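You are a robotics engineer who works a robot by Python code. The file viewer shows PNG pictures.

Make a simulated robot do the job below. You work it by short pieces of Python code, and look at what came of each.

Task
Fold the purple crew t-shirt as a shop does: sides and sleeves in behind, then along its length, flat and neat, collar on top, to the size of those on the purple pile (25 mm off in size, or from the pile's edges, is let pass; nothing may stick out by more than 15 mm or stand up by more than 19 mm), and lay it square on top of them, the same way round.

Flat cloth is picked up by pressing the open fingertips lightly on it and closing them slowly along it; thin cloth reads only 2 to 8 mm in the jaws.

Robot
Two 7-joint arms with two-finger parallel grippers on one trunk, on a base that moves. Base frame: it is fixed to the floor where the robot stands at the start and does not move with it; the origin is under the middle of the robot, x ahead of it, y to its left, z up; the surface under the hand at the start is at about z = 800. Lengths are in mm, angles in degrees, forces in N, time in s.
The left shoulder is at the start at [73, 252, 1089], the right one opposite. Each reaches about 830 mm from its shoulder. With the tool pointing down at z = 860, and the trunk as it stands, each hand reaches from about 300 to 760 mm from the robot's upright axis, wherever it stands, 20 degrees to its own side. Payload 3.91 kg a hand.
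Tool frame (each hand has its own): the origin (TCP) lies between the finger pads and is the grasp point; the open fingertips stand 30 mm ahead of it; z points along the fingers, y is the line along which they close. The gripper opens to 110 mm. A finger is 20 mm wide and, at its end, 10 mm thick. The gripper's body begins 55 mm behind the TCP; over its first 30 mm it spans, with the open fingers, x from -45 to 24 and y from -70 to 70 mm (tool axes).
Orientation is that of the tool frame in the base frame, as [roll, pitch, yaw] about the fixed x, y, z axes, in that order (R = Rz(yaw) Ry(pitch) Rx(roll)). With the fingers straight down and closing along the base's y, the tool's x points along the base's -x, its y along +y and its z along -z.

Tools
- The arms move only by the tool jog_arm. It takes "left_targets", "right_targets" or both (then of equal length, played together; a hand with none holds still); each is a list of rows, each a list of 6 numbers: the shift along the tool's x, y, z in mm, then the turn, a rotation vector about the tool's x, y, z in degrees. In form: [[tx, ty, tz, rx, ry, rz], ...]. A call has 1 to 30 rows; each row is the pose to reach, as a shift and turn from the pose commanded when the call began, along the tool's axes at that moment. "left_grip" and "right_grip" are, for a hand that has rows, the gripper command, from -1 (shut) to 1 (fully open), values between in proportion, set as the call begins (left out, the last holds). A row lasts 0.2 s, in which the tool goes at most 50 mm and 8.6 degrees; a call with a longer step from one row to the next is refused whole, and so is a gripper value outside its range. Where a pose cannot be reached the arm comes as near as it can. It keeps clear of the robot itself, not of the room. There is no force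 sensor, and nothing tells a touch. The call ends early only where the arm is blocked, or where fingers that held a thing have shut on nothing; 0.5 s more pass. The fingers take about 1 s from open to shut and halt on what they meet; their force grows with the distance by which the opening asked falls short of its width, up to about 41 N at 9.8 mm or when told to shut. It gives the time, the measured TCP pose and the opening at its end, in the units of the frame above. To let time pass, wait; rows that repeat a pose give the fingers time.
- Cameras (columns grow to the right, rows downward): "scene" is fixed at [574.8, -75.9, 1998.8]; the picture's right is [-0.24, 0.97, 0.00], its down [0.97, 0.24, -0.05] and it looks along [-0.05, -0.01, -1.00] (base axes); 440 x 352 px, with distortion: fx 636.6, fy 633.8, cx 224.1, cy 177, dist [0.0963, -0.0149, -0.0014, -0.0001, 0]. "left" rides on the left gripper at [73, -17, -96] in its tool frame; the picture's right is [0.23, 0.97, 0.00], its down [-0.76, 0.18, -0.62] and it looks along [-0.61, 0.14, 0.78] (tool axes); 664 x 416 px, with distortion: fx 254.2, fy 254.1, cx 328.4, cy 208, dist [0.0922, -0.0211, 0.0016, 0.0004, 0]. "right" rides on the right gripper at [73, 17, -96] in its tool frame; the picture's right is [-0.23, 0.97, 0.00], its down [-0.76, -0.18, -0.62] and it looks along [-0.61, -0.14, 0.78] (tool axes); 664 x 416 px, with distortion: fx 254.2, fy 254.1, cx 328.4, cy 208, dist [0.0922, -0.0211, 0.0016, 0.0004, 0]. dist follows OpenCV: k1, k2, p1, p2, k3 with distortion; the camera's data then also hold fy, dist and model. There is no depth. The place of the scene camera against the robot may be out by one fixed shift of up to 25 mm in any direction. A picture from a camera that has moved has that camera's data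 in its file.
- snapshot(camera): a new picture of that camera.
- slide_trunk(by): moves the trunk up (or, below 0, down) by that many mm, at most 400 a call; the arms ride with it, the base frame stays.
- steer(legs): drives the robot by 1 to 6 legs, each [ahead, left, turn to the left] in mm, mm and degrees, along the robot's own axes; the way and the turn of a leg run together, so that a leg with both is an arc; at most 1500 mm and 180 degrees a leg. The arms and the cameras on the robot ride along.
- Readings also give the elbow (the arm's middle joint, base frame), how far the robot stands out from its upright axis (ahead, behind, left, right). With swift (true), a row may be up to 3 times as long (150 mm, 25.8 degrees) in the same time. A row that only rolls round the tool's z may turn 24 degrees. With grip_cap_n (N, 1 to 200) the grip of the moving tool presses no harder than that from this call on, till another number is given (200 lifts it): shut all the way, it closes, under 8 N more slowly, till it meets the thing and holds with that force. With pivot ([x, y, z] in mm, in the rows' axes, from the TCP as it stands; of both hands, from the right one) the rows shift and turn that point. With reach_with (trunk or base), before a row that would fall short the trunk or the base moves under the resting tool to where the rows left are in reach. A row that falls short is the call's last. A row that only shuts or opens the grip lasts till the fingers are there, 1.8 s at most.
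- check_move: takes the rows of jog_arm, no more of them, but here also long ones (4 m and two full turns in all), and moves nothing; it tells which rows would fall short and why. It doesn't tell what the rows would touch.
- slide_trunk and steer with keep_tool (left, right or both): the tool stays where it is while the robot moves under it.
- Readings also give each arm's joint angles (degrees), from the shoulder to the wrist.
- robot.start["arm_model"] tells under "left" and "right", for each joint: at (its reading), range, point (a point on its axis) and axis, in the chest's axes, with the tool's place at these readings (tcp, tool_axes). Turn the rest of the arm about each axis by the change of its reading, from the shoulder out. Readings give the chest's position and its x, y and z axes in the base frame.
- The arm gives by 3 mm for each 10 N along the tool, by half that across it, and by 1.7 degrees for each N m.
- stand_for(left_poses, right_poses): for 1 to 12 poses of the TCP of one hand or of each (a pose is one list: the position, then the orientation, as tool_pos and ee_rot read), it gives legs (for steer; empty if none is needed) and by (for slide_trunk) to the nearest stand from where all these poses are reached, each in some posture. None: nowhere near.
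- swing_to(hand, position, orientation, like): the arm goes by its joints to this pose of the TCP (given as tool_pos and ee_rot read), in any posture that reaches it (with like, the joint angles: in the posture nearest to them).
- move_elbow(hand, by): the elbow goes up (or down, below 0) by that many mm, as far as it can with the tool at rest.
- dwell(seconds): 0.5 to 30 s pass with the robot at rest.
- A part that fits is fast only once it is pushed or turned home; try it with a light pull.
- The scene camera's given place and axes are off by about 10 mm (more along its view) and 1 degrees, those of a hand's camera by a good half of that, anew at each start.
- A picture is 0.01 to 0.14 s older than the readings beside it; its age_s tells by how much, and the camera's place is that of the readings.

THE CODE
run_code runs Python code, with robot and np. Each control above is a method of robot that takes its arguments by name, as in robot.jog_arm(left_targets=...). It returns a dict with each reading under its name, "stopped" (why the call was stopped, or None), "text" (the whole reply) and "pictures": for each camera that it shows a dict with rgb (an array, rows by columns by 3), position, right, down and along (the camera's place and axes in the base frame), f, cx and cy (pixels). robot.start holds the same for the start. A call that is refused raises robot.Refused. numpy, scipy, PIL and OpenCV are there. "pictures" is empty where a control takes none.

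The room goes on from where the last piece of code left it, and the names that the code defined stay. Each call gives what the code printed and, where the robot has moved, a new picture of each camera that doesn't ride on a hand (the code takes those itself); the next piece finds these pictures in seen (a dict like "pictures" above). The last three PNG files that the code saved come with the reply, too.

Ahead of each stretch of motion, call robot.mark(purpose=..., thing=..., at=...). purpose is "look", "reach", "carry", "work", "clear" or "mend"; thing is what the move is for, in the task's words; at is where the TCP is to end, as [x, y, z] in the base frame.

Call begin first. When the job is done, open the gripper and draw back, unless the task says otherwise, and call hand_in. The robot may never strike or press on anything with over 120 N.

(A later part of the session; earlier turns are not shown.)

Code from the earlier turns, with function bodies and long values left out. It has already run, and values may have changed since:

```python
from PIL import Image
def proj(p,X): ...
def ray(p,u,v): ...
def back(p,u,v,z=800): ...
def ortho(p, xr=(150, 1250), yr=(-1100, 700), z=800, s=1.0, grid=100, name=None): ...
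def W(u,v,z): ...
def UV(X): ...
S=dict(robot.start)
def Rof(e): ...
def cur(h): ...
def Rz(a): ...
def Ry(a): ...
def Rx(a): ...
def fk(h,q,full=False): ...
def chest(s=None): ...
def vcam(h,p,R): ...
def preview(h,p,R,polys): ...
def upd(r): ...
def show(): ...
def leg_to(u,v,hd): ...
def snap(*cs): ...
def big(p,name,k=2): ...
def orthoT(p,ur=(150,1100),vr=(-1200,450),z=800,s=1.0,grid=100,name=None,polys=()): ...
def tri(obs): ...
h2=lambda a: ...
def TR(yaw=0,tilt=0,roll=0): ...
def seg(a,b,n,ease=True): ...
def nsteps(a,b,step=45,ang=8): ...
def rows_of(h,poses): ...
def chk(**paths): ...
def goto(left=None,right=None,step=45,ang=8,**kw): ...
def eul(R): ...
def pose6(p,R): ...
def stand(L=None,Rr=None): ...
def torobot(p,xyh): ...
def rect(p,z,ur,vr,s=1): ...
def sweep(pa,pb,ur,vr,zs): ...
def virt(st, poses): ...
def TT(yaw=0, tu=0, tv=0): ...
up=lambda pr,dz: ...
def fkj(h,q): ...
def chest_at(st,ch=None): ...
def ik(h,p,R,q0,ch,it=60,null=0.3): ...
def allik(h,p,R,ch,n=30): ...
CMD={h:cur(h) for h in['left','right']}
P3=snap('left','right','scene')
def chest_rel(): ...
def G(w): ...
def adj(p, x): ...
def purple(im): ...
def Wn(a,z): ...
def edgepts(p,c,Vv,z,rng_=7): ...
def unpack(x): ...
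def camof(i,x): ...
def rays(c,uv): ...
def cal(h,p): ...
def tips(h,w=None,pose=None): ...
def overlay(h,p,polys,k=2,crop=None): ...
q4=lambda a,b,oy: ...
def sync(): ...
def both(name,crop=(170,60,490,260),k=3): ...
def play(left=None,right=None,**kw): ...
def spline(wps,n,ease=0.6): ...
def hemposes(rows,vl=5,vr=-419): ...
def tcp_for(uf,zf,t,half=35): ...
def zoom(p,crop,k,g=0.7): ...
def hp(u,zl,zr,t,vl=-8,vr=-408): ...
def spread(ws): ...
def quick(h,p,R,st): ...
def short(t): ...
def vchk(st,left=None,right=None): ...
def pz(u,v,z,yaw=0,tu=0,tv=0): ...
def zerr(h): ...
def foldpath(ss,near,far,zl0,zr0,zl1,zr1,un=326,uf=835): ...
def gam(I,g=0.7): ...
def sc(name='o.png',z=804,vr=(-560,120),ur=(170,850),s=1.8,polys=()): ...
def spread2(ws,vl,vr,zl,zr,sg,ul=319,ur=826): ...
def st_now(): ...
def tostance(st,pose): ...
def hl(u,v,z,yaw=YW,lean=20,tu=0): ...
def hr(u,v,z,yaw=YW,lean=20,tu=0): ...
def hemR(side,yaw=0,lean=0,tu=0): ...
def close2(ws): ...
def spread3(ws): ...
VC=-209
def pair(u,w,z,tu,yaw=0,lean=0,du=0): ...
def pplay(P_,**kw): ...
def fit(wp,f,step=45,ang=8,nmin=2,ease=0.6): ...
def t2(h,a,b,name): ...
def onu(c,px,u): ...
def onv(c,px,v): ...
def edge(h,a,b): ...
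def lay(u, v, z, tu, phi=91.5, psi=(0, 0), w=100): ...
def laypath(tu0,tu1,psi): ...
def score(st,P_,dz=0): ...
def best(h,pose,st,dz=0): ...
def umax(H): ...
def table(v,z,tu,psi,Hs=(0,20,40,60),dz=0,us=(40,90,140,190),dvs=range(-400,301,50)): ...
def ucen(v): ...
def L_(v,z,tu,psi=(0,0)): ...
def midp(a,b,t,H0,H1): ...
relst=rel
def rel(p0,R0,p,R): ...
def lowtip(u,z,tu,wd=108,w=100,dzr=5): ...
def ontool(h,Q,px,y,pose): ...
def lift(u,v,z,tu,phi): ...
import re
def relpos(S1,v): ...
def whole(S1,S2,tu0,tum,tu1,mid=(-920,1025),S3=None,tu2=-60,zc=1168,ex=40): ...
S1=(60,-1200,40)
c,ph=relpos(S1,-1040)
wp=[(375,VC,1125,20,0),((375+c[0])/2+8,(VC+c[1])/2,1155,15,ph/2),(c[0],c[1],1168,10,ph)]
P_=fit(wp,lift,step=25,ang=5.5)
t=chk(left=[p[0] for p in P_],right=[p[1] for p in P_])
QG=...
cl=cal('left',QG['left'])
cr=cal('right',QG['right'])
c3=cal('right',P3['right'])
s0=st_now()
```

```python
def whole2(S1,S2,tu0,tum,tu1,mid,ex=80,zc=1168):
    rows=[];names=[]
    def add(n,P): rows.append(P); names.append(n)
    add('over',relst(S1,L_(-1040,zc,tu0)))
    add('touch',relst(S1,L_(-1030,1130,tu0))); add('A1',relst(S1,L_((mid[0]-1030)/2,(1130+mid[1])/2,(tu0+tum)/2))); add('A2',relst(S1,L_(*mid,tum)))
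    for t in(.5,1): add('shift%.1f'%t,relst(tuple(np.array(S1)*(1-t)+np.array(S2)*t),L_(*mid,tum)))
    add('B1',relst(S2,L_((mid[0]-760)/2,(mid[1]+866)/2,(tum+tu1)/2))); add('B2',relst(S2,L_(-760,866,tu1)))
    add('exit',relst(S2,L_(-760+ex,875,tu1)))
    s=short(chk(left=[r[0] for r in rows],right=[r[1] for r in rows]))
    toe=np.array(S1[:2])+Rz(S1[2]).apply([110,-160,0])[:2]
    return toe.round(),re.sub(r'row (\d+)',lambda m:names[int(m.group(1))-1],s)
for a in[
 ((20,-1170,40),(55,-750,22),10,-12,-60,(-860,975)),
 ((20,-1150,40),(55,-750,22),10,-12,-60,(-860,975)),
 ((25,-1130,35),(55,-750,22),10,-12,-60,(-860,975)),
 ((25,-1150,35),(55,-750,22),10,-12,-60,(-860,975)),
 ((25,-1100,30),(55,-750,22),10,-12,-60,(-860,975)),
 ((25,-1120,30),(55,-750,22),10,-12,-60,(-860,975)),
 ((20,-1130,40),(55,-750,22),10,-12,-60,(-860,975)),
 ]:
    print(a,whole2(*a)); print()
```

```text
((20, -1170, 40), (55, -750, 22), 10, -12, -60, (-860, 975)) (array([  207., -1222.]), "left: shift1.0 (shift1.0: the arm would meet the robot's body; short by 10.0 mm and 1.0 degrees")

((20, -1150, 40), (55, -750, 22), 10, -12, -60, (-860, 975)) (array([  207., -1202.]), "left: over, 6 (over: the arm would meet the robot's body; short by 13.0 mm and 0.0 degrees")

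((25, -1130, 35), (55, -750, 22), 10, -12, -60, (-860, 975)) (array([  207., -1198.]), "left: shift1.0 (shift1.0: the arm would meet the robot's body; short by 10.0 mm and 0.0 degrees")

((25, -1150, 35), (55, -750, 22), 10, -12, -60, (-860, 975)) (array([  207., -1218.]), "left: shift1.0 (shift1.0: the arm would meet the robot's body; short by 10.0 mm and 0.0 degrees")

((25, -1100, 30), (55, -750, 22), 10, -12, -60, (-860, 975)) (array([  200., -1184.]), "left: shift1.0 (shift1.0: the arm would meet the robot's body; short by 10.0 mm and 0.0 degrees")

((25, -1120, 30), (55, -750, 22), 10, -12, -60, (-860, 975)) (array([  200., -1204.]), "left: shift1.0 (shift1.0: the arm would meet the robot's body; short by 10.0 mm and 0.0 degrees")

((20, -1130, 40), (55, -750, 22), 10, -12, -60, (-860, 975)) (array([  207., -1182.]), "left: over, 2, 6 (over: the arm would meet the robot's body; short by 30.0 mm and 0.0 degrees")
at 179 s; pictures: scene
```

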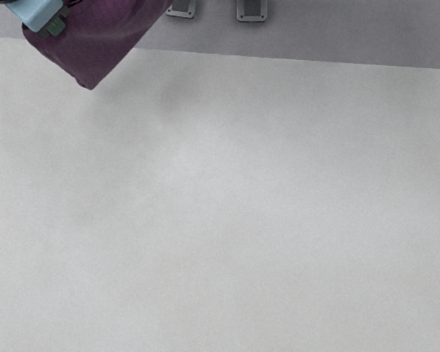

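```python
S1=(20,-1130,33)
leg=leg_to(S1[0],S1[1],9.7+S1[2]); print(leg)
robot.mark(purpose='carry',thing='folded purple t-shirt',at=[float(x) for x in L_(-1020,1168,10)[0][0]])
r=upd(robot.steer(legs=[leg])); print(r['stopped']); sync(); show()
QH=both('b.png',crop=(0,0,664,416),k=2)
```

```text
[-91.85150538739803, -949.6480345540922, 32.6]
STOPPED: stopped in leg 1: the robot was blocked (the scanner: something stands in the base's way); the commanded pose is now the measured one
stopped in leg 1: the robot was blocked (the scanner: something stands in the base's way); the commanded pose is now the measured one
t 193.1 base [198.4, -1101.3, 42.4] uv [   10. -1119.] chest [221.2, -1083.1, 1202.1] [0.6948, 0.6308, -0.3453] out [530.0, 280.0, 310.0, 530.0]
left uvz [  307.7 -1004.3  1197. ] [170.1, -0.2, -176.1] w 7.8 q [128.9, -3.2, -72.8, 99.6, 108.1, -111.2, 68.6]
right uvz [  506.  -1024.8  1204. ] [-169.9, 0.1, 3.9] w 6.5 q [122.7, 42.0, -72.0, 102.6, 103.6, -103.4, -77.0]
at 193 s; pictures: scene, b.png
```

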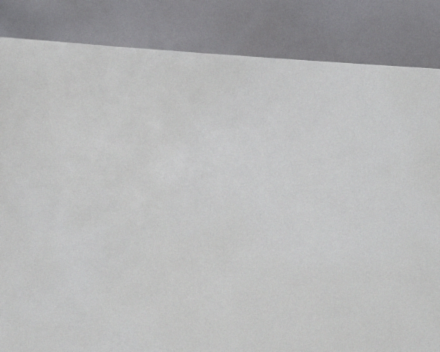

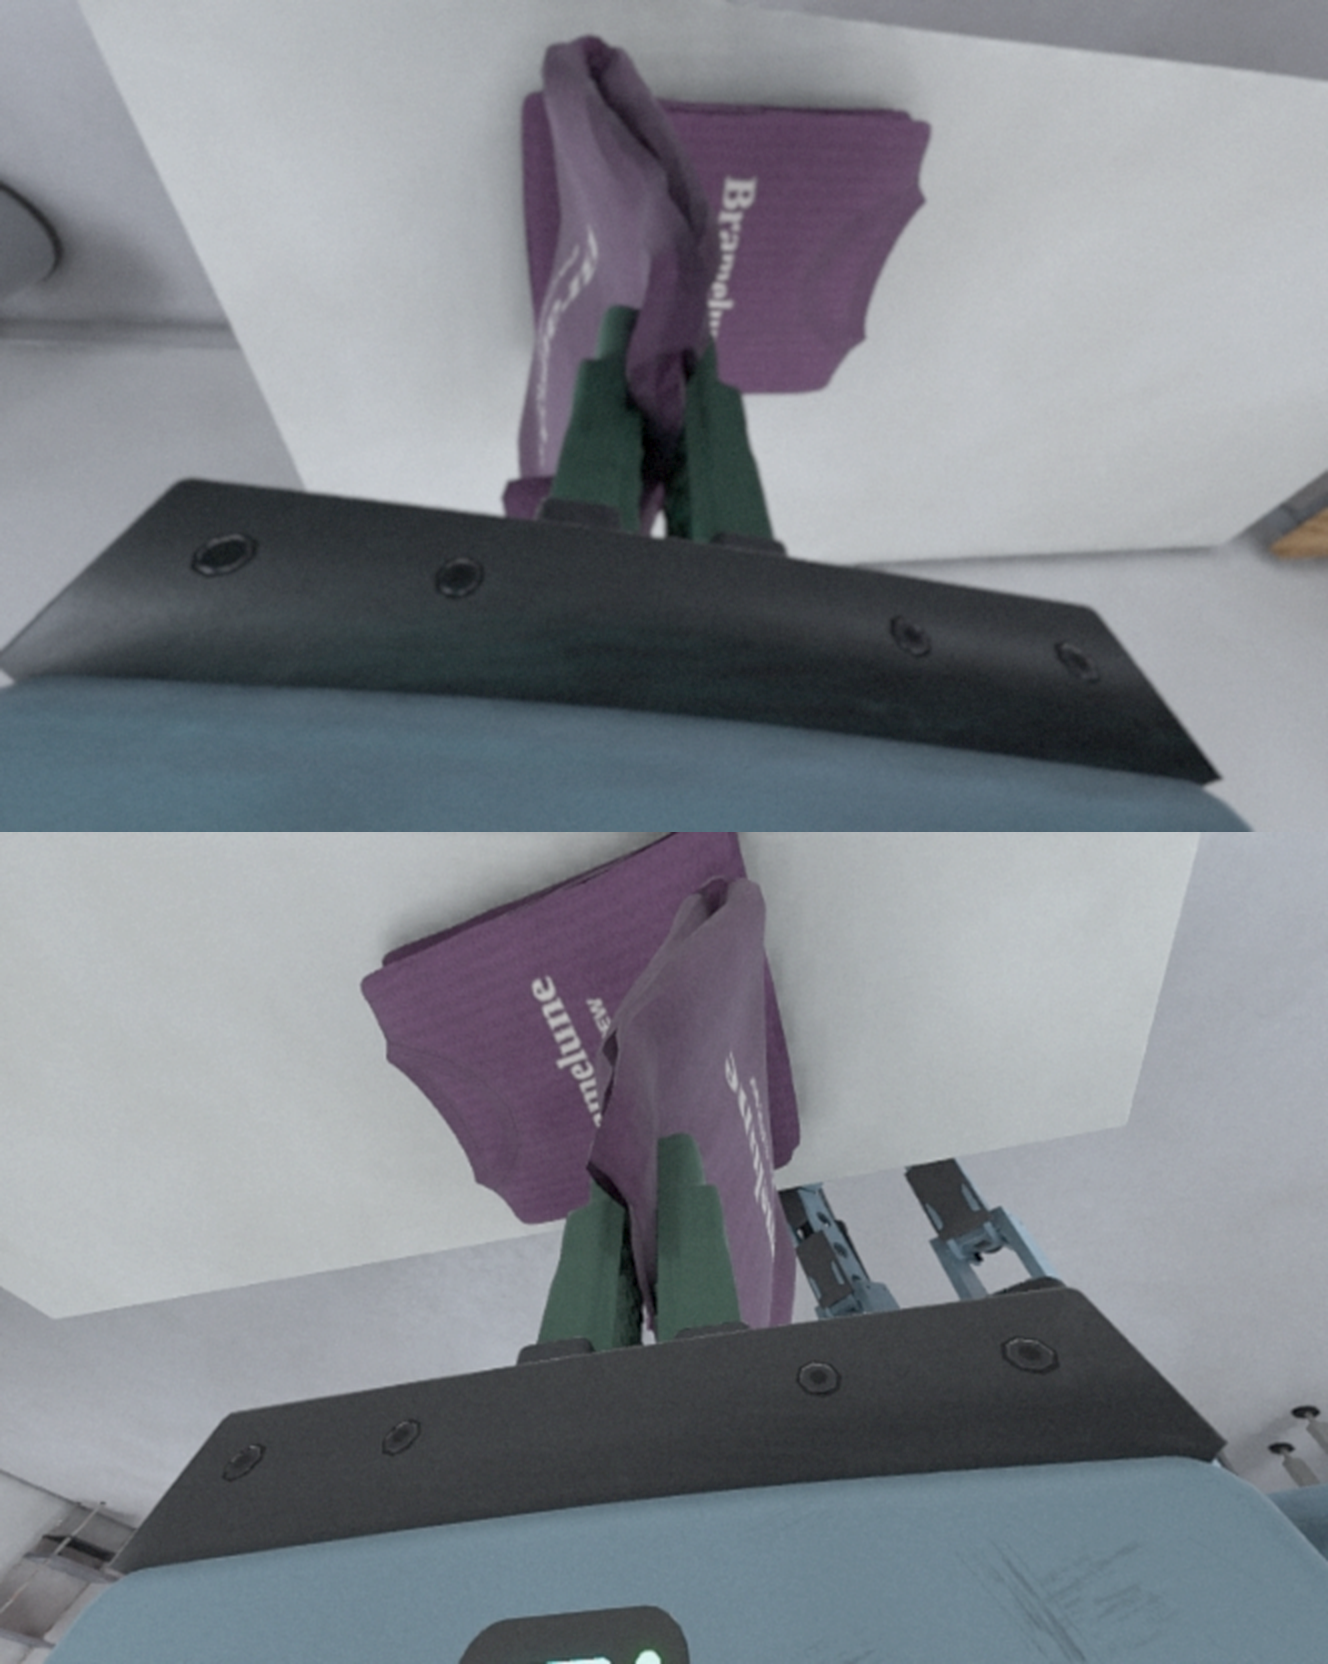

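```python
QH=snap('left','right')
cl=cal('left',QH['left']); cr=cal('right',QH['right'])
a=orthoT(cl,ur=(200,660),vr=(-1120,-600),z=851,s=1.8,grid=50); b=orthoT(cr,ur=(200,660),vr=(-1120,-600),z=858,s=1.8,grid=50)
gam(Image.fromarray(np.vstack([np.array(a),np.array(b)]))).save('a.png')
for nm,l,r_ in[('near neck tip',(463,100.5),(238,175)),('far neck tip',(432.5,169),(194,113)),('B',(378,90),None),('near shoulder',(465,62),(261,195)),('far shoulder',(413,194.5),(181,77))]:
    if r_:
        X,e=tri([(cl,*l),(cr,*r_)]); print(nm,UV(X).round(1),e)
```

```text
near neck tip [ 354.2 -681.9  837.8] [2.0, 1.5]
far neck tip [ 501.9 -676.   836.4] [1.1, 1.3]
near shoulder [ 294.  -714.7  844.8] [1.3, 0.9]
far shoulder [ 561.7 -709.   852.3] [1.4, 2.0]
at 194 s; pictures: a.png
```

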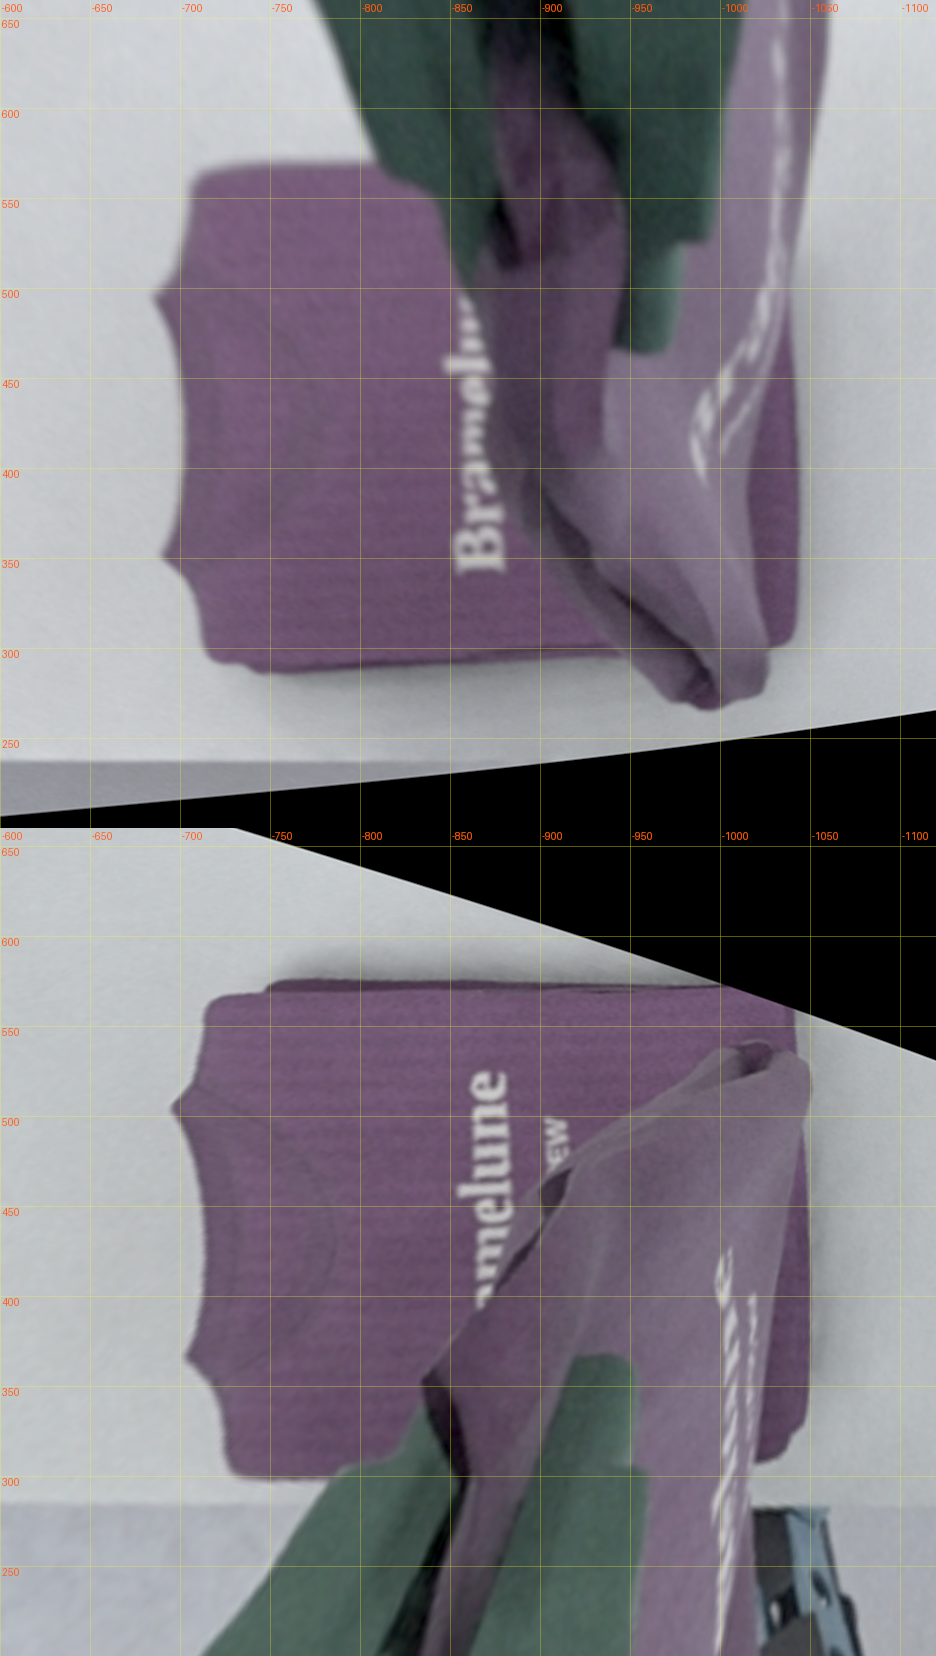

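```python
from scipy.optimize import least_squares
from scipy import ndimage
def edgepts(c,p0,p1,n=14,rad=9):
    # snap projected points of a table edge to the strongest gradient across it
    g=ndimage.gaussian_filter(c['rgb'].astype(float).mean(2),0.8); out=[]
    for t in np.linspace(0,1,n):
        X=W(*(np.array(p0)*(1-t)+np.array(p1)*t)); X2=W(*(np.array(p0)*(1-t-.01)+np.array(p1)*(t+.01)))
        a=proj(c,X); d=proj(c,X2)-a; nn=np.array([-d[1],d[0]])/np.linalg.norm(d)
        if not(10<a[0]<654 and 3<a[1]<406): continue
        ss=np.arange(-rad,rad,.25); P=a+ss[:,None]*nn; val=ndimage.map_coordinates(g,[P[:,1],P[:,0]],order=1,mode='nearest')
        k=np.argmax(np.abs(np.gradient(val))); out.append((P[k],ss[k]))
    return out
for nm,c,E in[('L near',cl,((239.5,-950,798),(239.5,-500,798))),('L end',cl,((300,-1307,798),(850,-1307,798))),('L far',cl,((1005,-450,798),(1005,350,798))),
              ('R near1',cr,((239.5,-1290,798),(239.5,-1030,798))),('R near2',cr,((239.5,-600,798),(239.5,300,798))),('R end',cr,((260,-1307,798),(520,-1307,798)))]:
    o=edgepts(c,*E,n=6); print(nm,[UV(back(c,*p,z=798))[:2].round().tolist() for p,s in o])
print(UV(cl['position']).round(),UV(cr['position']).round())
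```

```text
L near [[238.0, -860.0], [238.0, -770.0], [238.0, -681.0], [239.0, -591.0], [238.0, -501.0]]
L end [[412.0, -1311.0], [522.0, -1310.0], [632.0, -1310.0], [742.0, -1311.0], [838.0, -1285.0]]
L far [[1020.0, -443.0], [1015.0, -284.0], [1016.0, -123.0], [1021.0, 43.0], [1018.0, 202.0], [1020.0, 365.0]]
R near1 [[243.0, -1289.0], [245.0, -1237.0], [232.0, -1187.0], [244.0, -1134.0], [245.0, -1082.0], [244.0, -1030.0]]
R near2 [[245.0, -603.0], [246.0, -424.0], [246.0, -245.0], [248.0, -69.0], [249.0, 109.0], [247.0, 289.0]]
R end [[257.0, -1313.0], [308.0, -1313.0], [360.0, -1314.0], [411.0, -1315.0]]
[  231. -1029.  1291.] [  572. -1069.  1297.]
at 194 s; pictures: none, as the robot has not moved
```

```python
def ucen(v): return 435.5+(v+1043)*(-4.5/330)
def L_(v,z,tu,psi=(0,0)): return lay(ucen(v),v,z,tu,90.9,psi)
tipL=UV(CMD['left'][0]+CMD['left'][1].apply([0,0,30])); tipR=UV(CMD['right'][0]+CMD['right'][1].apply([0,0,30])); m=(tipL+tipR)/2
ph0=np.degrees(np.arctan2(tipL[1]-tipR[1],tipL[0]-tipR[0]))-90; print(tipL,tipR,m,ph0)
wp=[(m[0],m[1],tipL[2],10,ph0),(430,-1037,1160,9,89.5),(435.5,-1044,1148,8,90.9)]
PA=fit(wp,lift,step=10,ang=3)
wp2=[(-1044,1148,8),(-1042,1130,7),(-1024,1112,5),(-971,1078,0),(-911,1026,-7),(-858,974,-12)]
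PB=fit(wp2,L_,step=22,ang=4); print(len(PA),len(PB))
P_=PA+PB
print(chk(left=[p[0] for p in P_],right=[p[1] for p in P_]))
```

```text
[ 308.10360563 -999.15776285 1167.44690026] [  506.4458548  -1019.56162952  1174.46494959] [  407.27473021 -1009.35969619  1170.95592492] 84.12652857636121
8 16
every row is in reach
at 194 s; pictures: scene
```

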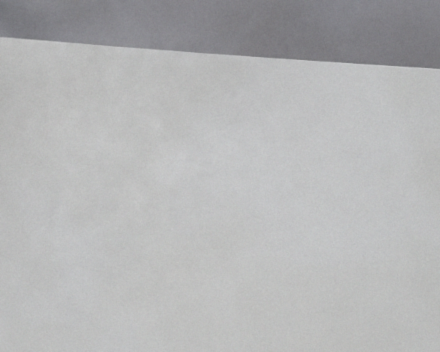

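```python
robot.mark(purpose='carry',thing='folded purple t-shirt',at=[float(x) for x in PA[-1][0][0]])
pplay(PA)
def pv(name='a.png',z=851,vr=(-1120,-600),ur=(220,640),s=1.8):
    Q=snap('left','right'); cl=cal('left',Q['left']); cr=cal('right',Q['right'])
    a=orthoT(cl,ur=ur,vr=vr,z=z,s=s,grid=50); b=orthoT(cr,ur=ur,vr=vr,z=z+2,s=s,grid=50)
    gam(Image.fromarray(np.vstack([np.array(a),np.array(b)]))).save(name); print(UV(cl['position']).round(),UV(cr['position']).round()); return Q
QI=pv()
both('b.png',crop=(180,0,480,220),k=3)
```

```text
left at [  335.2 -1049.7  1177.7] err [-0.3  0.1 -0. ] 0.0 w 7.8
right at [  535.9 -1046.7  1184.6] err [ 0.4 -0.1 -0.1] 0.4 w 6.5
[  261. -1079.  1272.] [  606. -1080.  1278.]
at 198 s; pictures: scene, a.png, b.png
```

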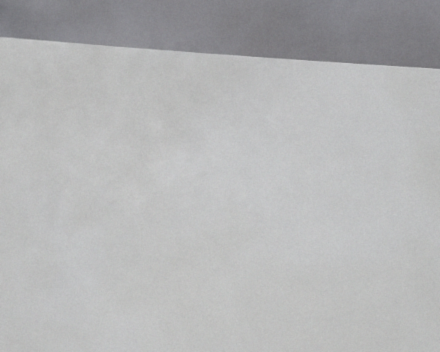

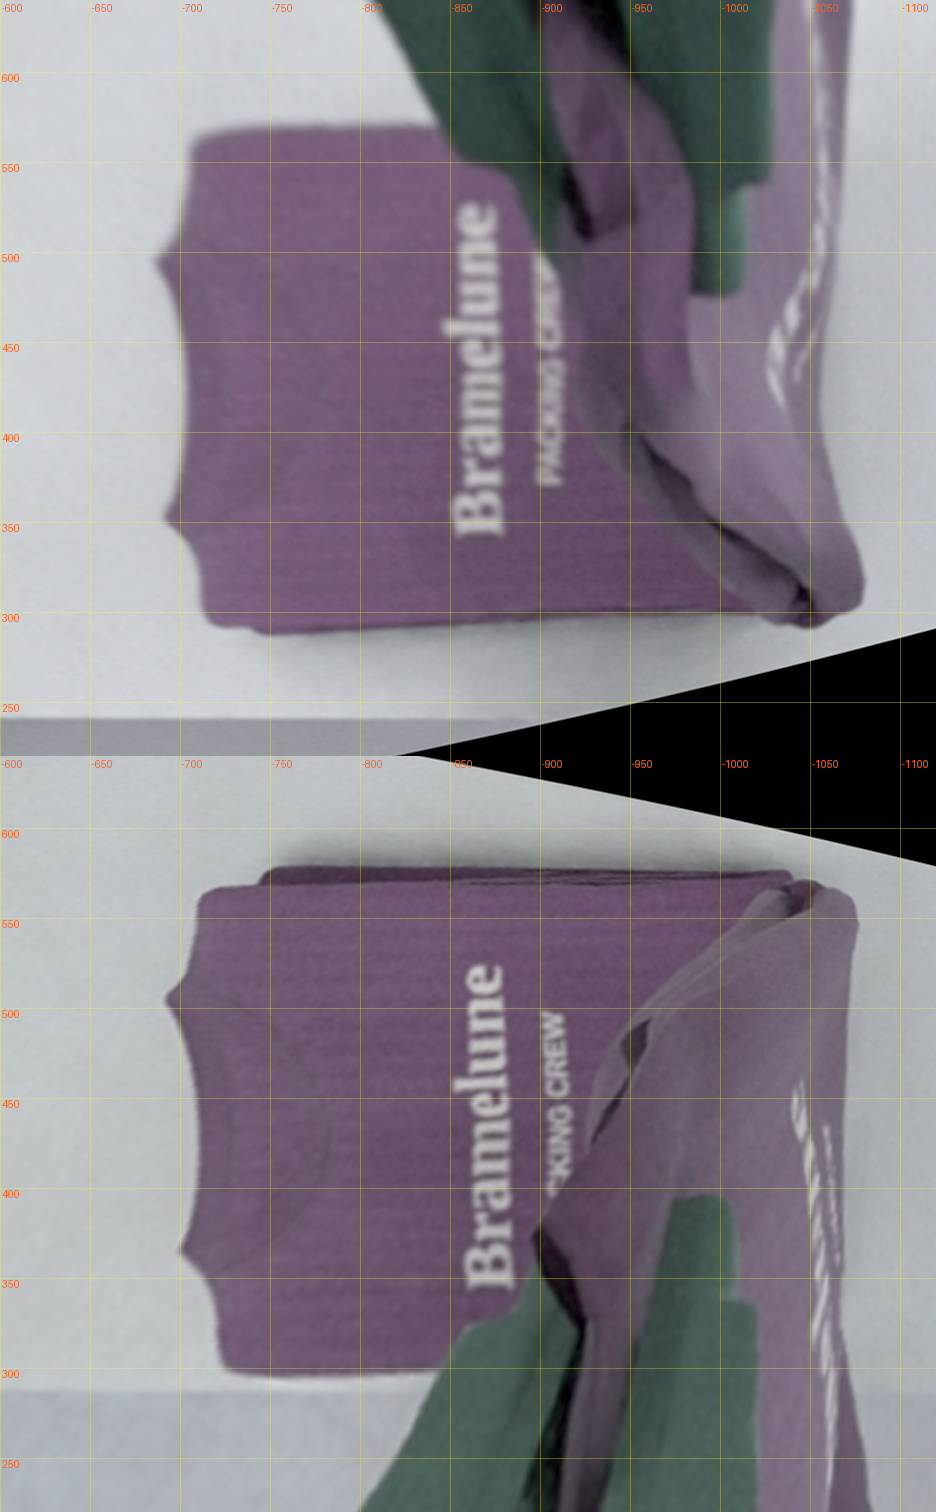

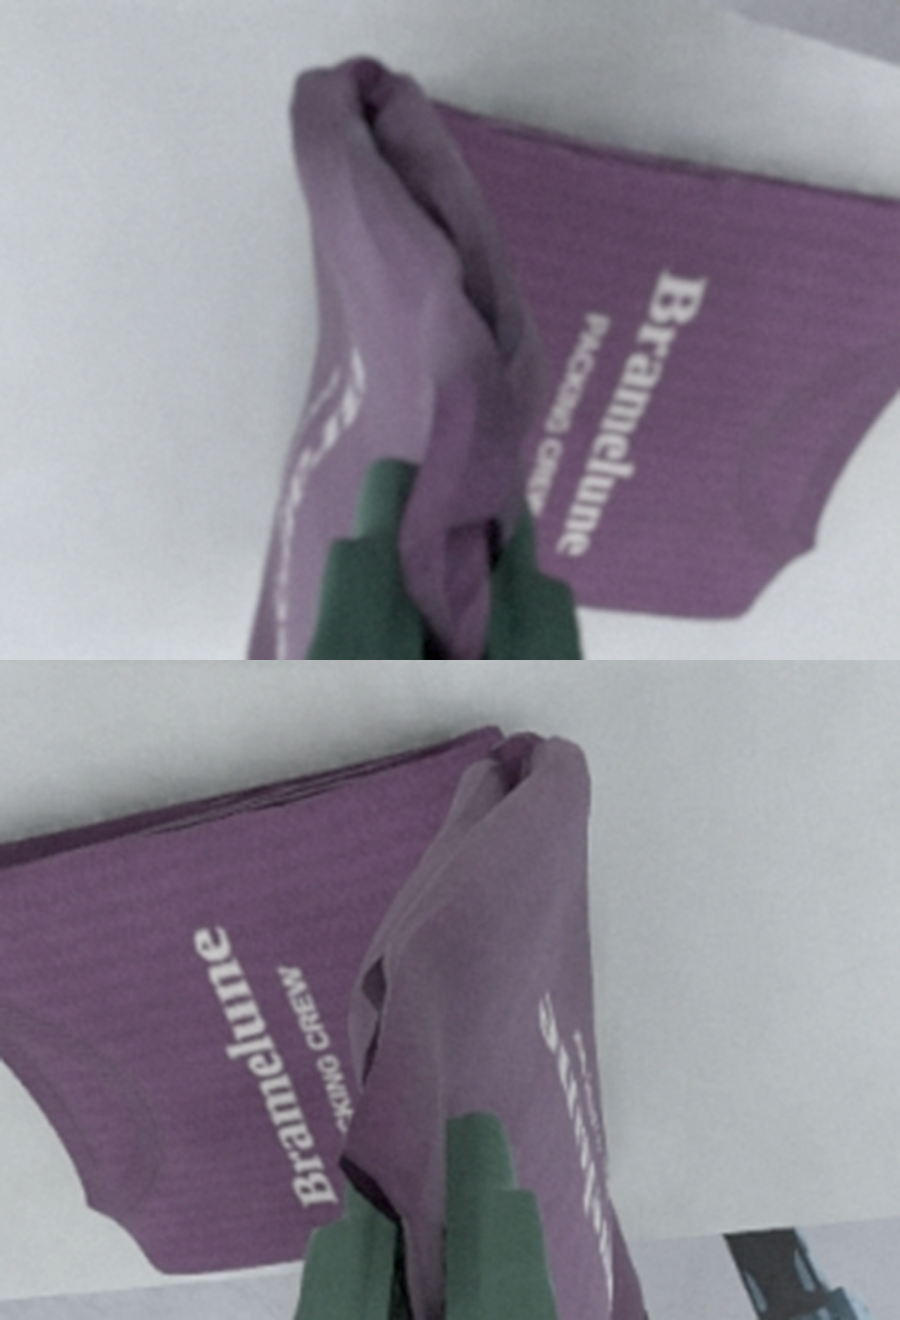

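```python
def ucen(v): return 438+(v+1043)*(-6/330)
wp2=[(-1044,1148,8),(-1038,1130,7),(-1022,1110,5),(-971,1075,0)]
PB=fit(wp2,L_,step=14,ang=4); print(len(PB))
robot.mark(purpose='carry',thing='folded purple t-shirt',at=[float(x) for x in L_(-763,866,-58)[0][0]])
pplay(PB)
QJ=pv()
both('b.png',crop=(120,0,540,260),k=3)
```

```text
10
left at [ 336.3 -973.  1104.9] err [-0.4 -0.4 -0.1] 0.2 w 7.8
right at [ 536.7 -969.4 1111.9] err [ 0.1  0.  -0.1] 0.2 w 6.5
[ 262. -989. 1202.] [ 606. -988. 1210.]
at 201 s; pictures: scene, a.png, b.png
```

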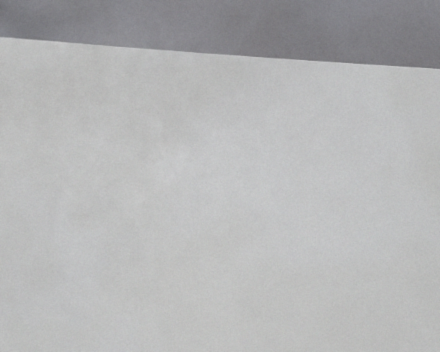

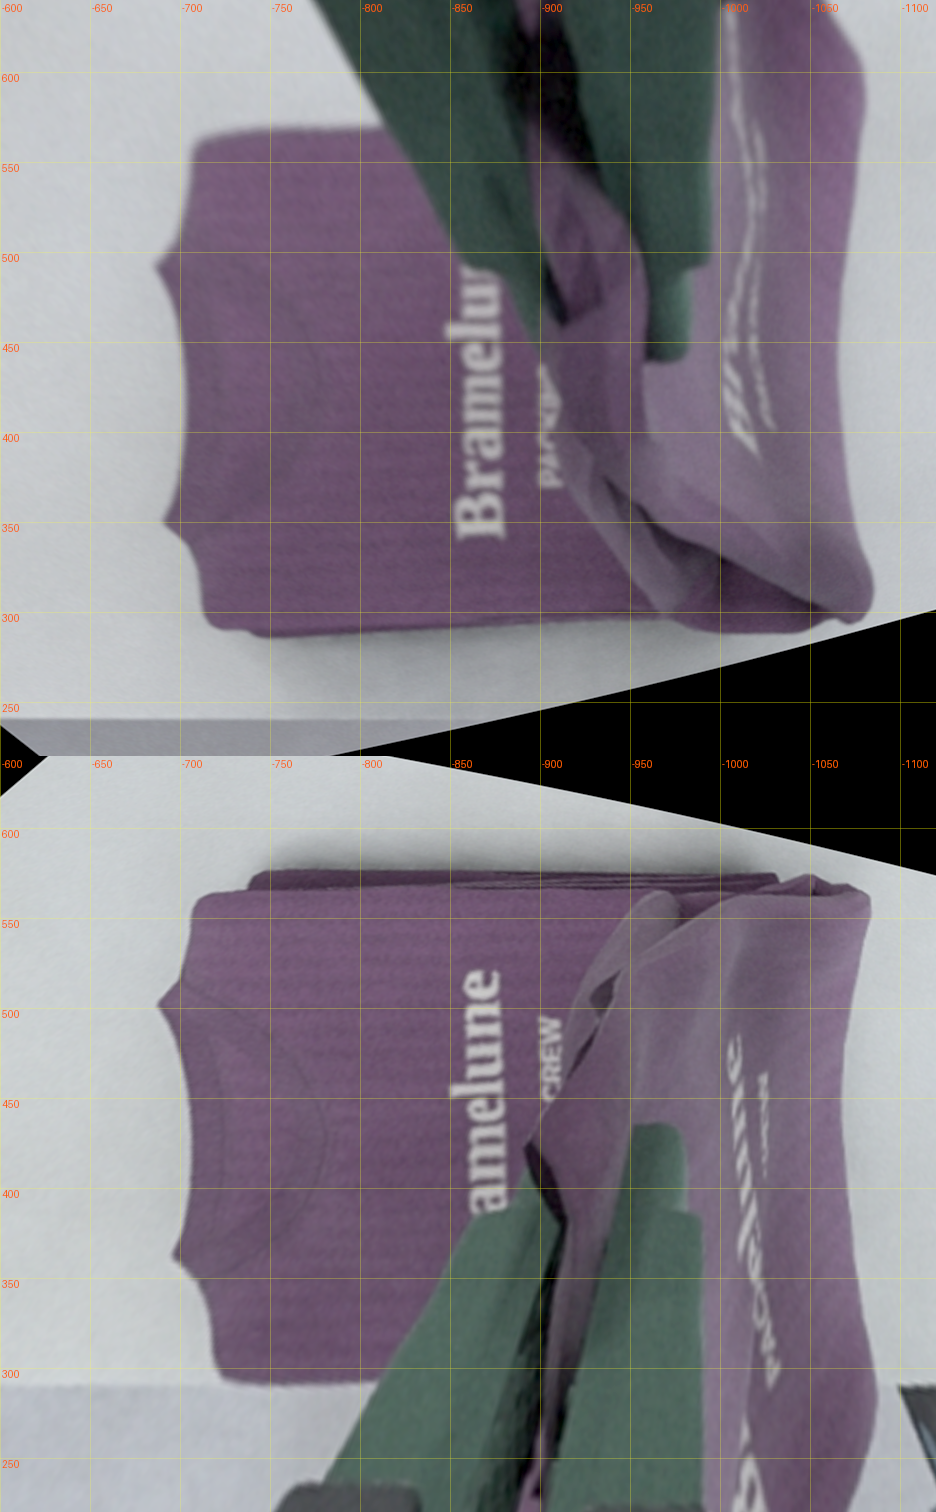

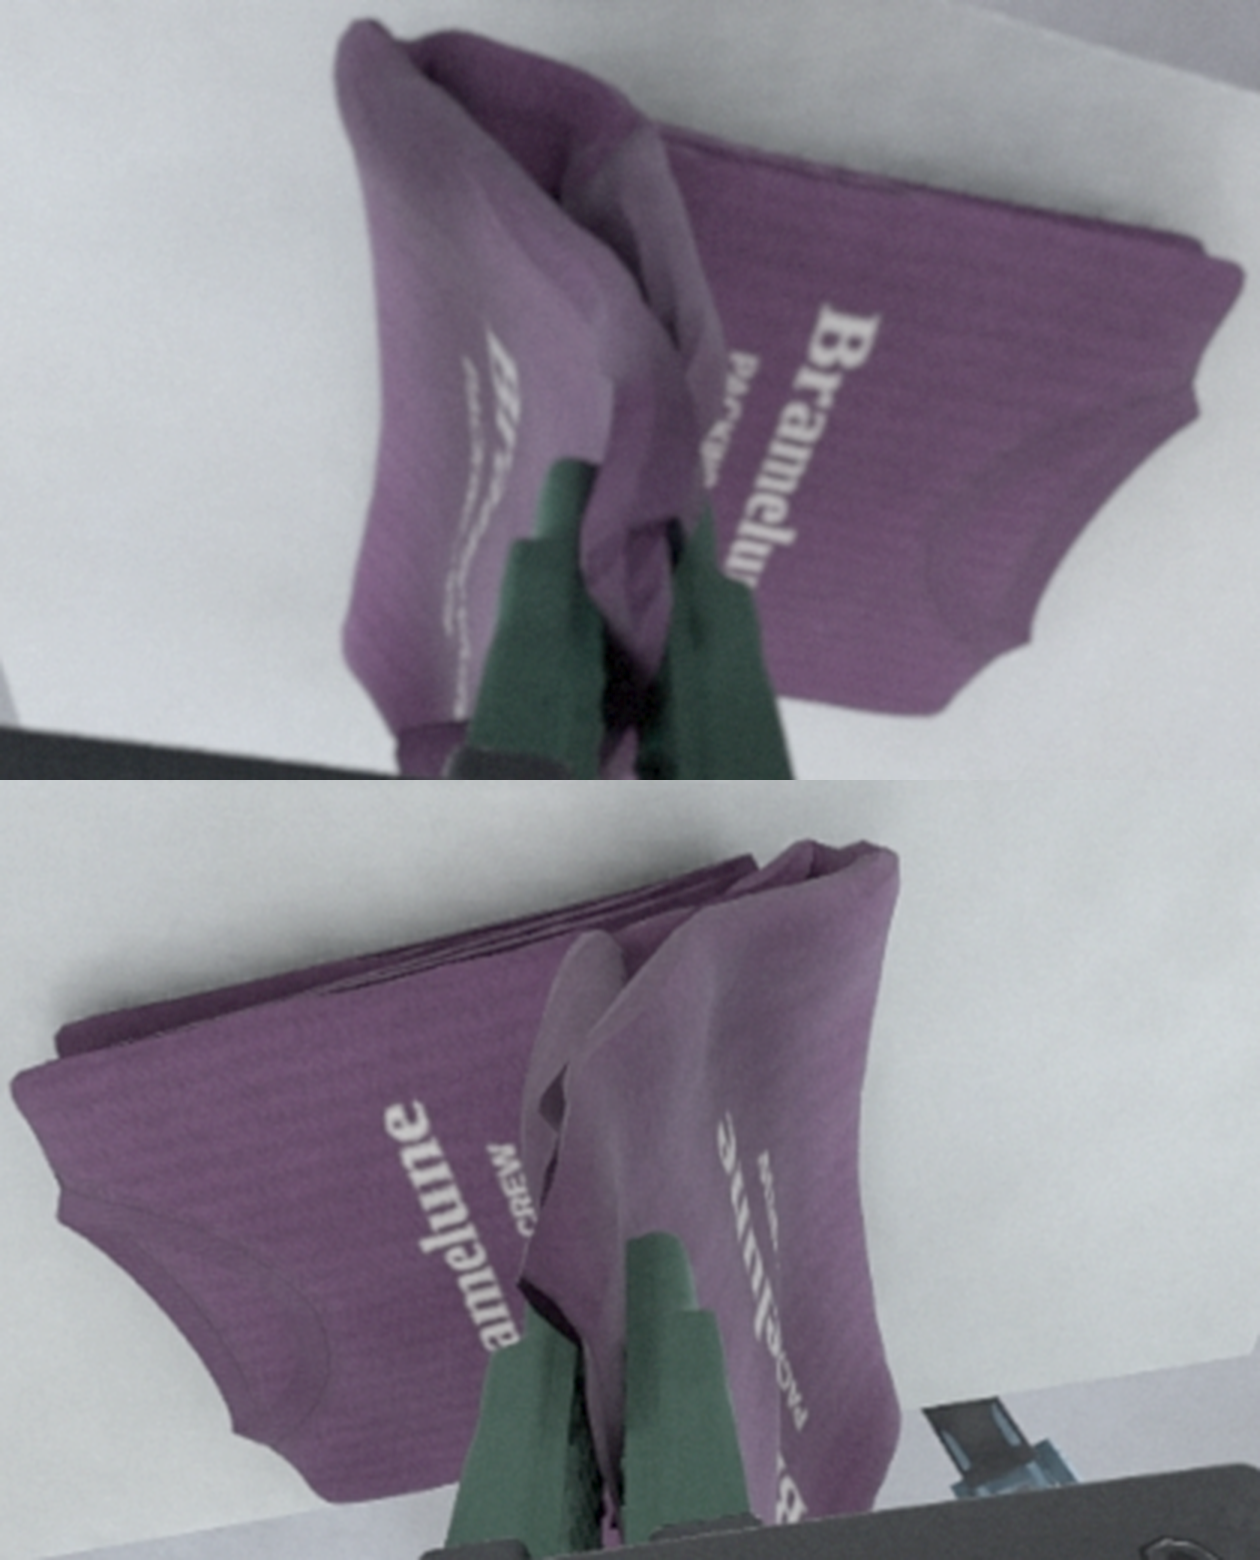

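```python
wp2=[(-971,1075,0),(-908,1026,-7),(-854,974,-12)]
PB=fit(wp2,L_,step=20,ang=4); print(len(PB))
t=chk(left=[p[0] for p in PB],right=[p[1] for p in PB]); print(t)
if t.startswith('every'):
    pplay(PB)
    QK=pv()
    both('b.png',crop=(60,0,600,280),k=2); show()
```

```text
11
every row is in reach
left at [ 333.7 -849.1 1002.8] err [-0.8  0.3 -0.5] 0.0 w 7.5
right at [ 534.6 -846.2 1010.8] err [0.1 0.  0.5] 0.2 w 6.1
[ 259. -845. 1102.] [ 603. -845. 1110.]
t 203.4 base [198.4, -1101.3, 42.4] uv [   10. -1119.] chest [221.0, -1083.9, 1203.1] [0.6955, 0.6314, -0.343] out [680.0, 280.0, 440.0, 310.0]
left uvz [ 333.7 -849.1 1002.8] [-168.0, 0.0, -169.4] w 7.5 q [111.1, 28.7, -92.6, 108.3, 98.4, -78.9, 47.0]
right uvz [ 534.6 -846.2 1010.8] [168.2, 0.0, 10.5] w 6.1 q [109.2, 0.2, -87.9, 47.9, 85.7, -102.6, -100.9]
at 204 s; pictures: scene, a.png, b.png
```

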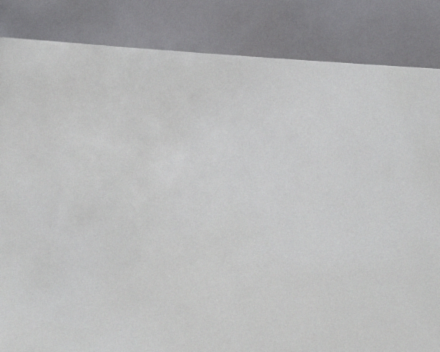

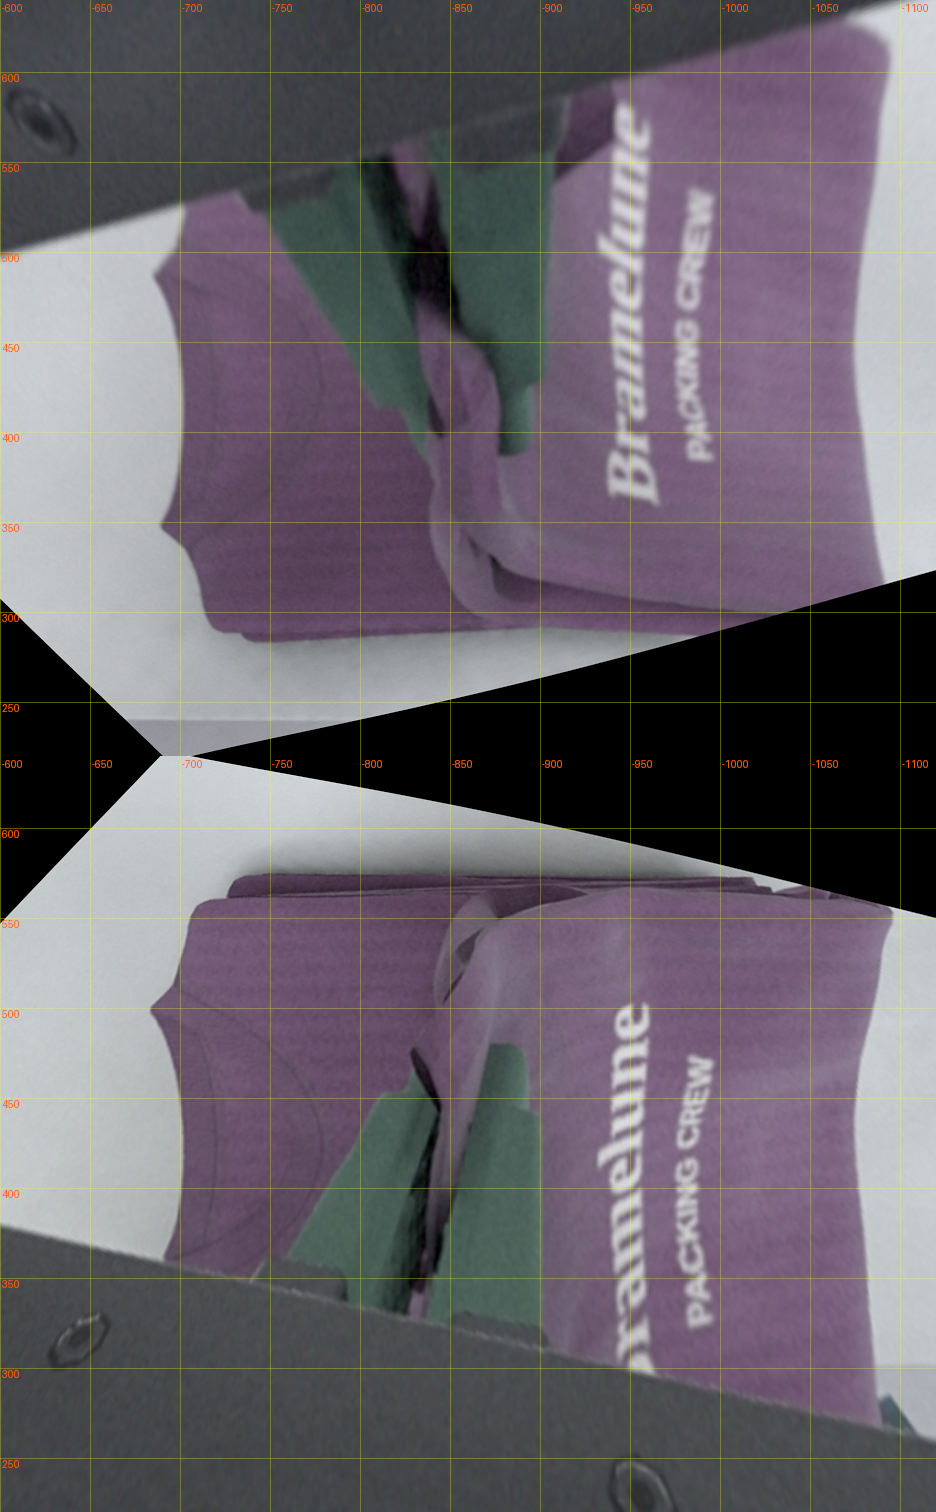

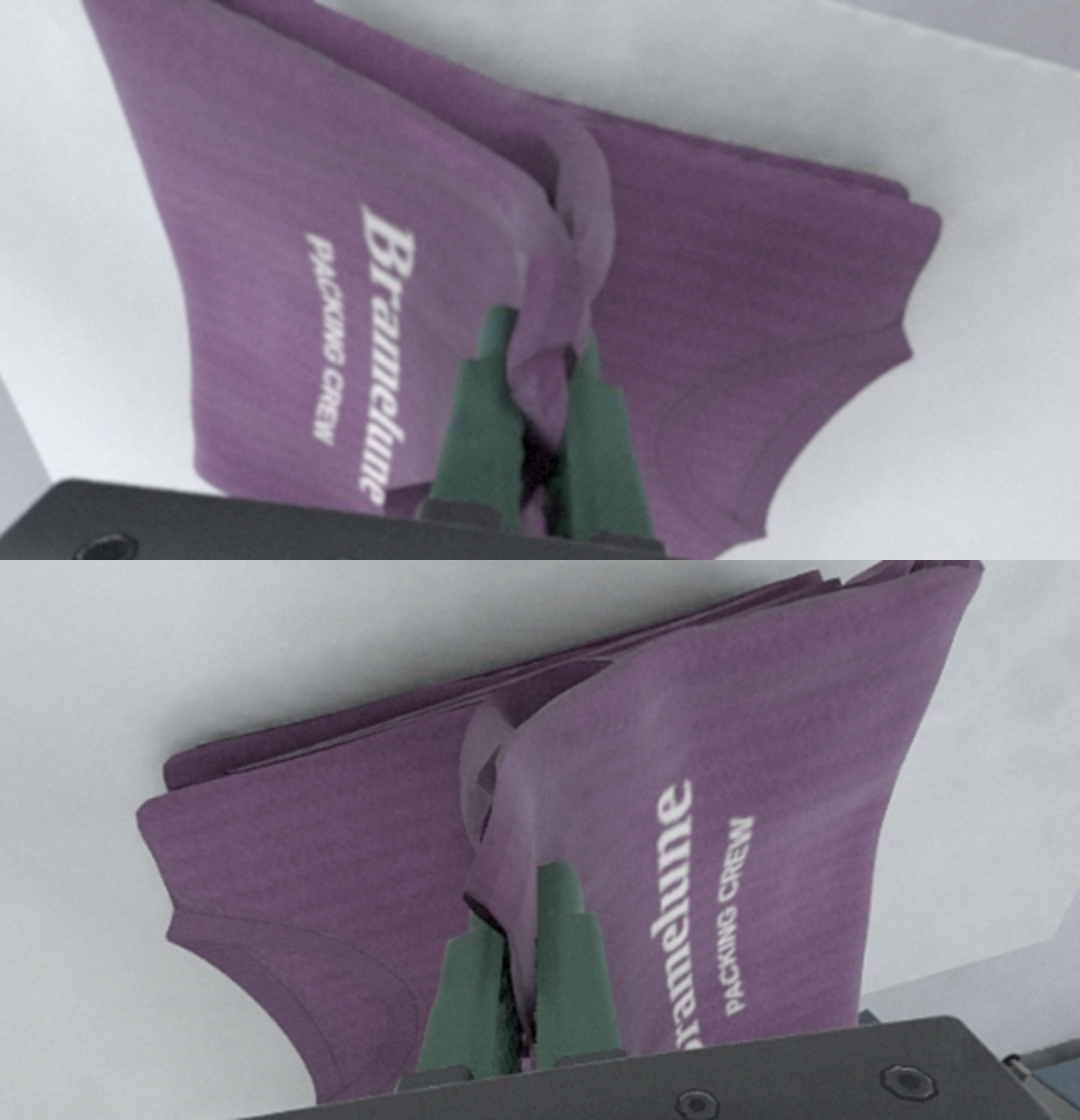

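```python
def rest(S2,tu1,ex=(-675,885),mid=(-854,974,-12)):
    s0=st_now(); rows=[];names=[]
    def add(n,P): rows.append(P); names.append(n)
    for t in(.25,.5,.75,1): add('shift%.2f'%t,relst(tuple(np.array(s0)*(1-t)+np.array(S2)*t),L_(*mid)))
    add('B1',relst(S2,L_(-800,920,(mid[2]+tu1)/2))); add('B2',relst(S2,L_(-760,870,tu1))); add('exit',relst(S2,L_(*ex,tu1))); add('up',relst(S2,L_(-660,950,-30)))
    s=short(chk(left=[r[0] for r in rows],right=[r[1] for r in rows]))
    return re.sub(r'row (\d+)',lambda m:names[int(m.group(1))-1],s)
for S2 in[(55,-750,22),(45,-750,22),(45,-770,22),(55,-790,28),(45,-790,28),(60,-820,33),(50,-820,33),(40,-700,15),(50,-800,33)]:
    print(S2,rest(S2,-60))
```

```text
(55, -750, 22) right: exit (exit: the arm would meet the robot's body; short by 5.0 mm and 0.0 degrees
(45, -750, 22) right: exit (exit: the arm would meet the robot's body; short by 8.0 mm and 0.0 degrees
(45, -770, 22) right: exit (exit: the arm would meet the robot's body; short by 28.0 mm and 0.0 degrees
(55, -790, 28) right: exit (exit: the arm would meet the robot's body; short by 5.0 mm and 0.0 degrees
(45, -790, 28) right: exit (exit: the arm would meet the robot's body; short by 8.0 mm and 0.0 degrees
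(60, -820, 33) ok
(50, -820, 33) right: exit (exit: joint 3, 6 at its end; short by 8.0 mm and 0.0 degrees
(40, -700, 15) left: shift1.00 (shift1.00: the arm would meet the robot's body; short by 20.0 mm and 1.0 degrees | right: exit (exit: the arm would meet the robot's body; short by 7.0 mm and 0.0 degrees
(50, -800, 33) left: shift1.00 (shift1.00: the arm would meet the robot's body; short by 10.0 mm and 0.0 degrees
at 204 s; pictures: scene
```

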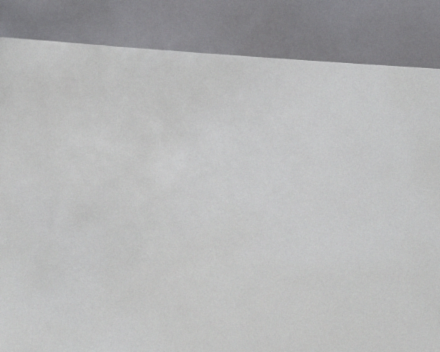

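```python
leg=leg_to(60,-820,S['robot x, y, heading'][2]); print(leg)
robot.mark(purpose='carry',thing='folded purple t-shirt',at=[float(x) for x in L_(-760,870,-58)[0][0]])
r=upd(robot.steer(legs=[leg],keep_tool='both')); print(r['stopped']); sync(); show()
QL=pv()
```

```text
[203.59326399082036, 224.58919990408614, 0.0]
None
t 210.4 base [199.3, -803.1, 42.4] uv [  61. -825.] chest [217.4, -781.8, 1203.6] [0.6917, 0.6357, -0.3425] out [480.0, 280.0, 320.0, 580.0]
left uvz [ 330.5 -848.6 1003.2] [-168.1, 0.2, -169.0] w 7.5 q [112.6, -13.7, -92.7, 106.8, 91.5, -74.1, 88.7]
right uvz [ 531.2 -844.  1010.4] [168.0, -0.3, 10.8] w 6.1 q [108.1, 56.1, -87.8, 123.1, 91.0, -103.0, -81.0]
[ 256. -845. 1102.] [ 600. -842. 1110.]
at 211 s; pictures: scene, a.png
```

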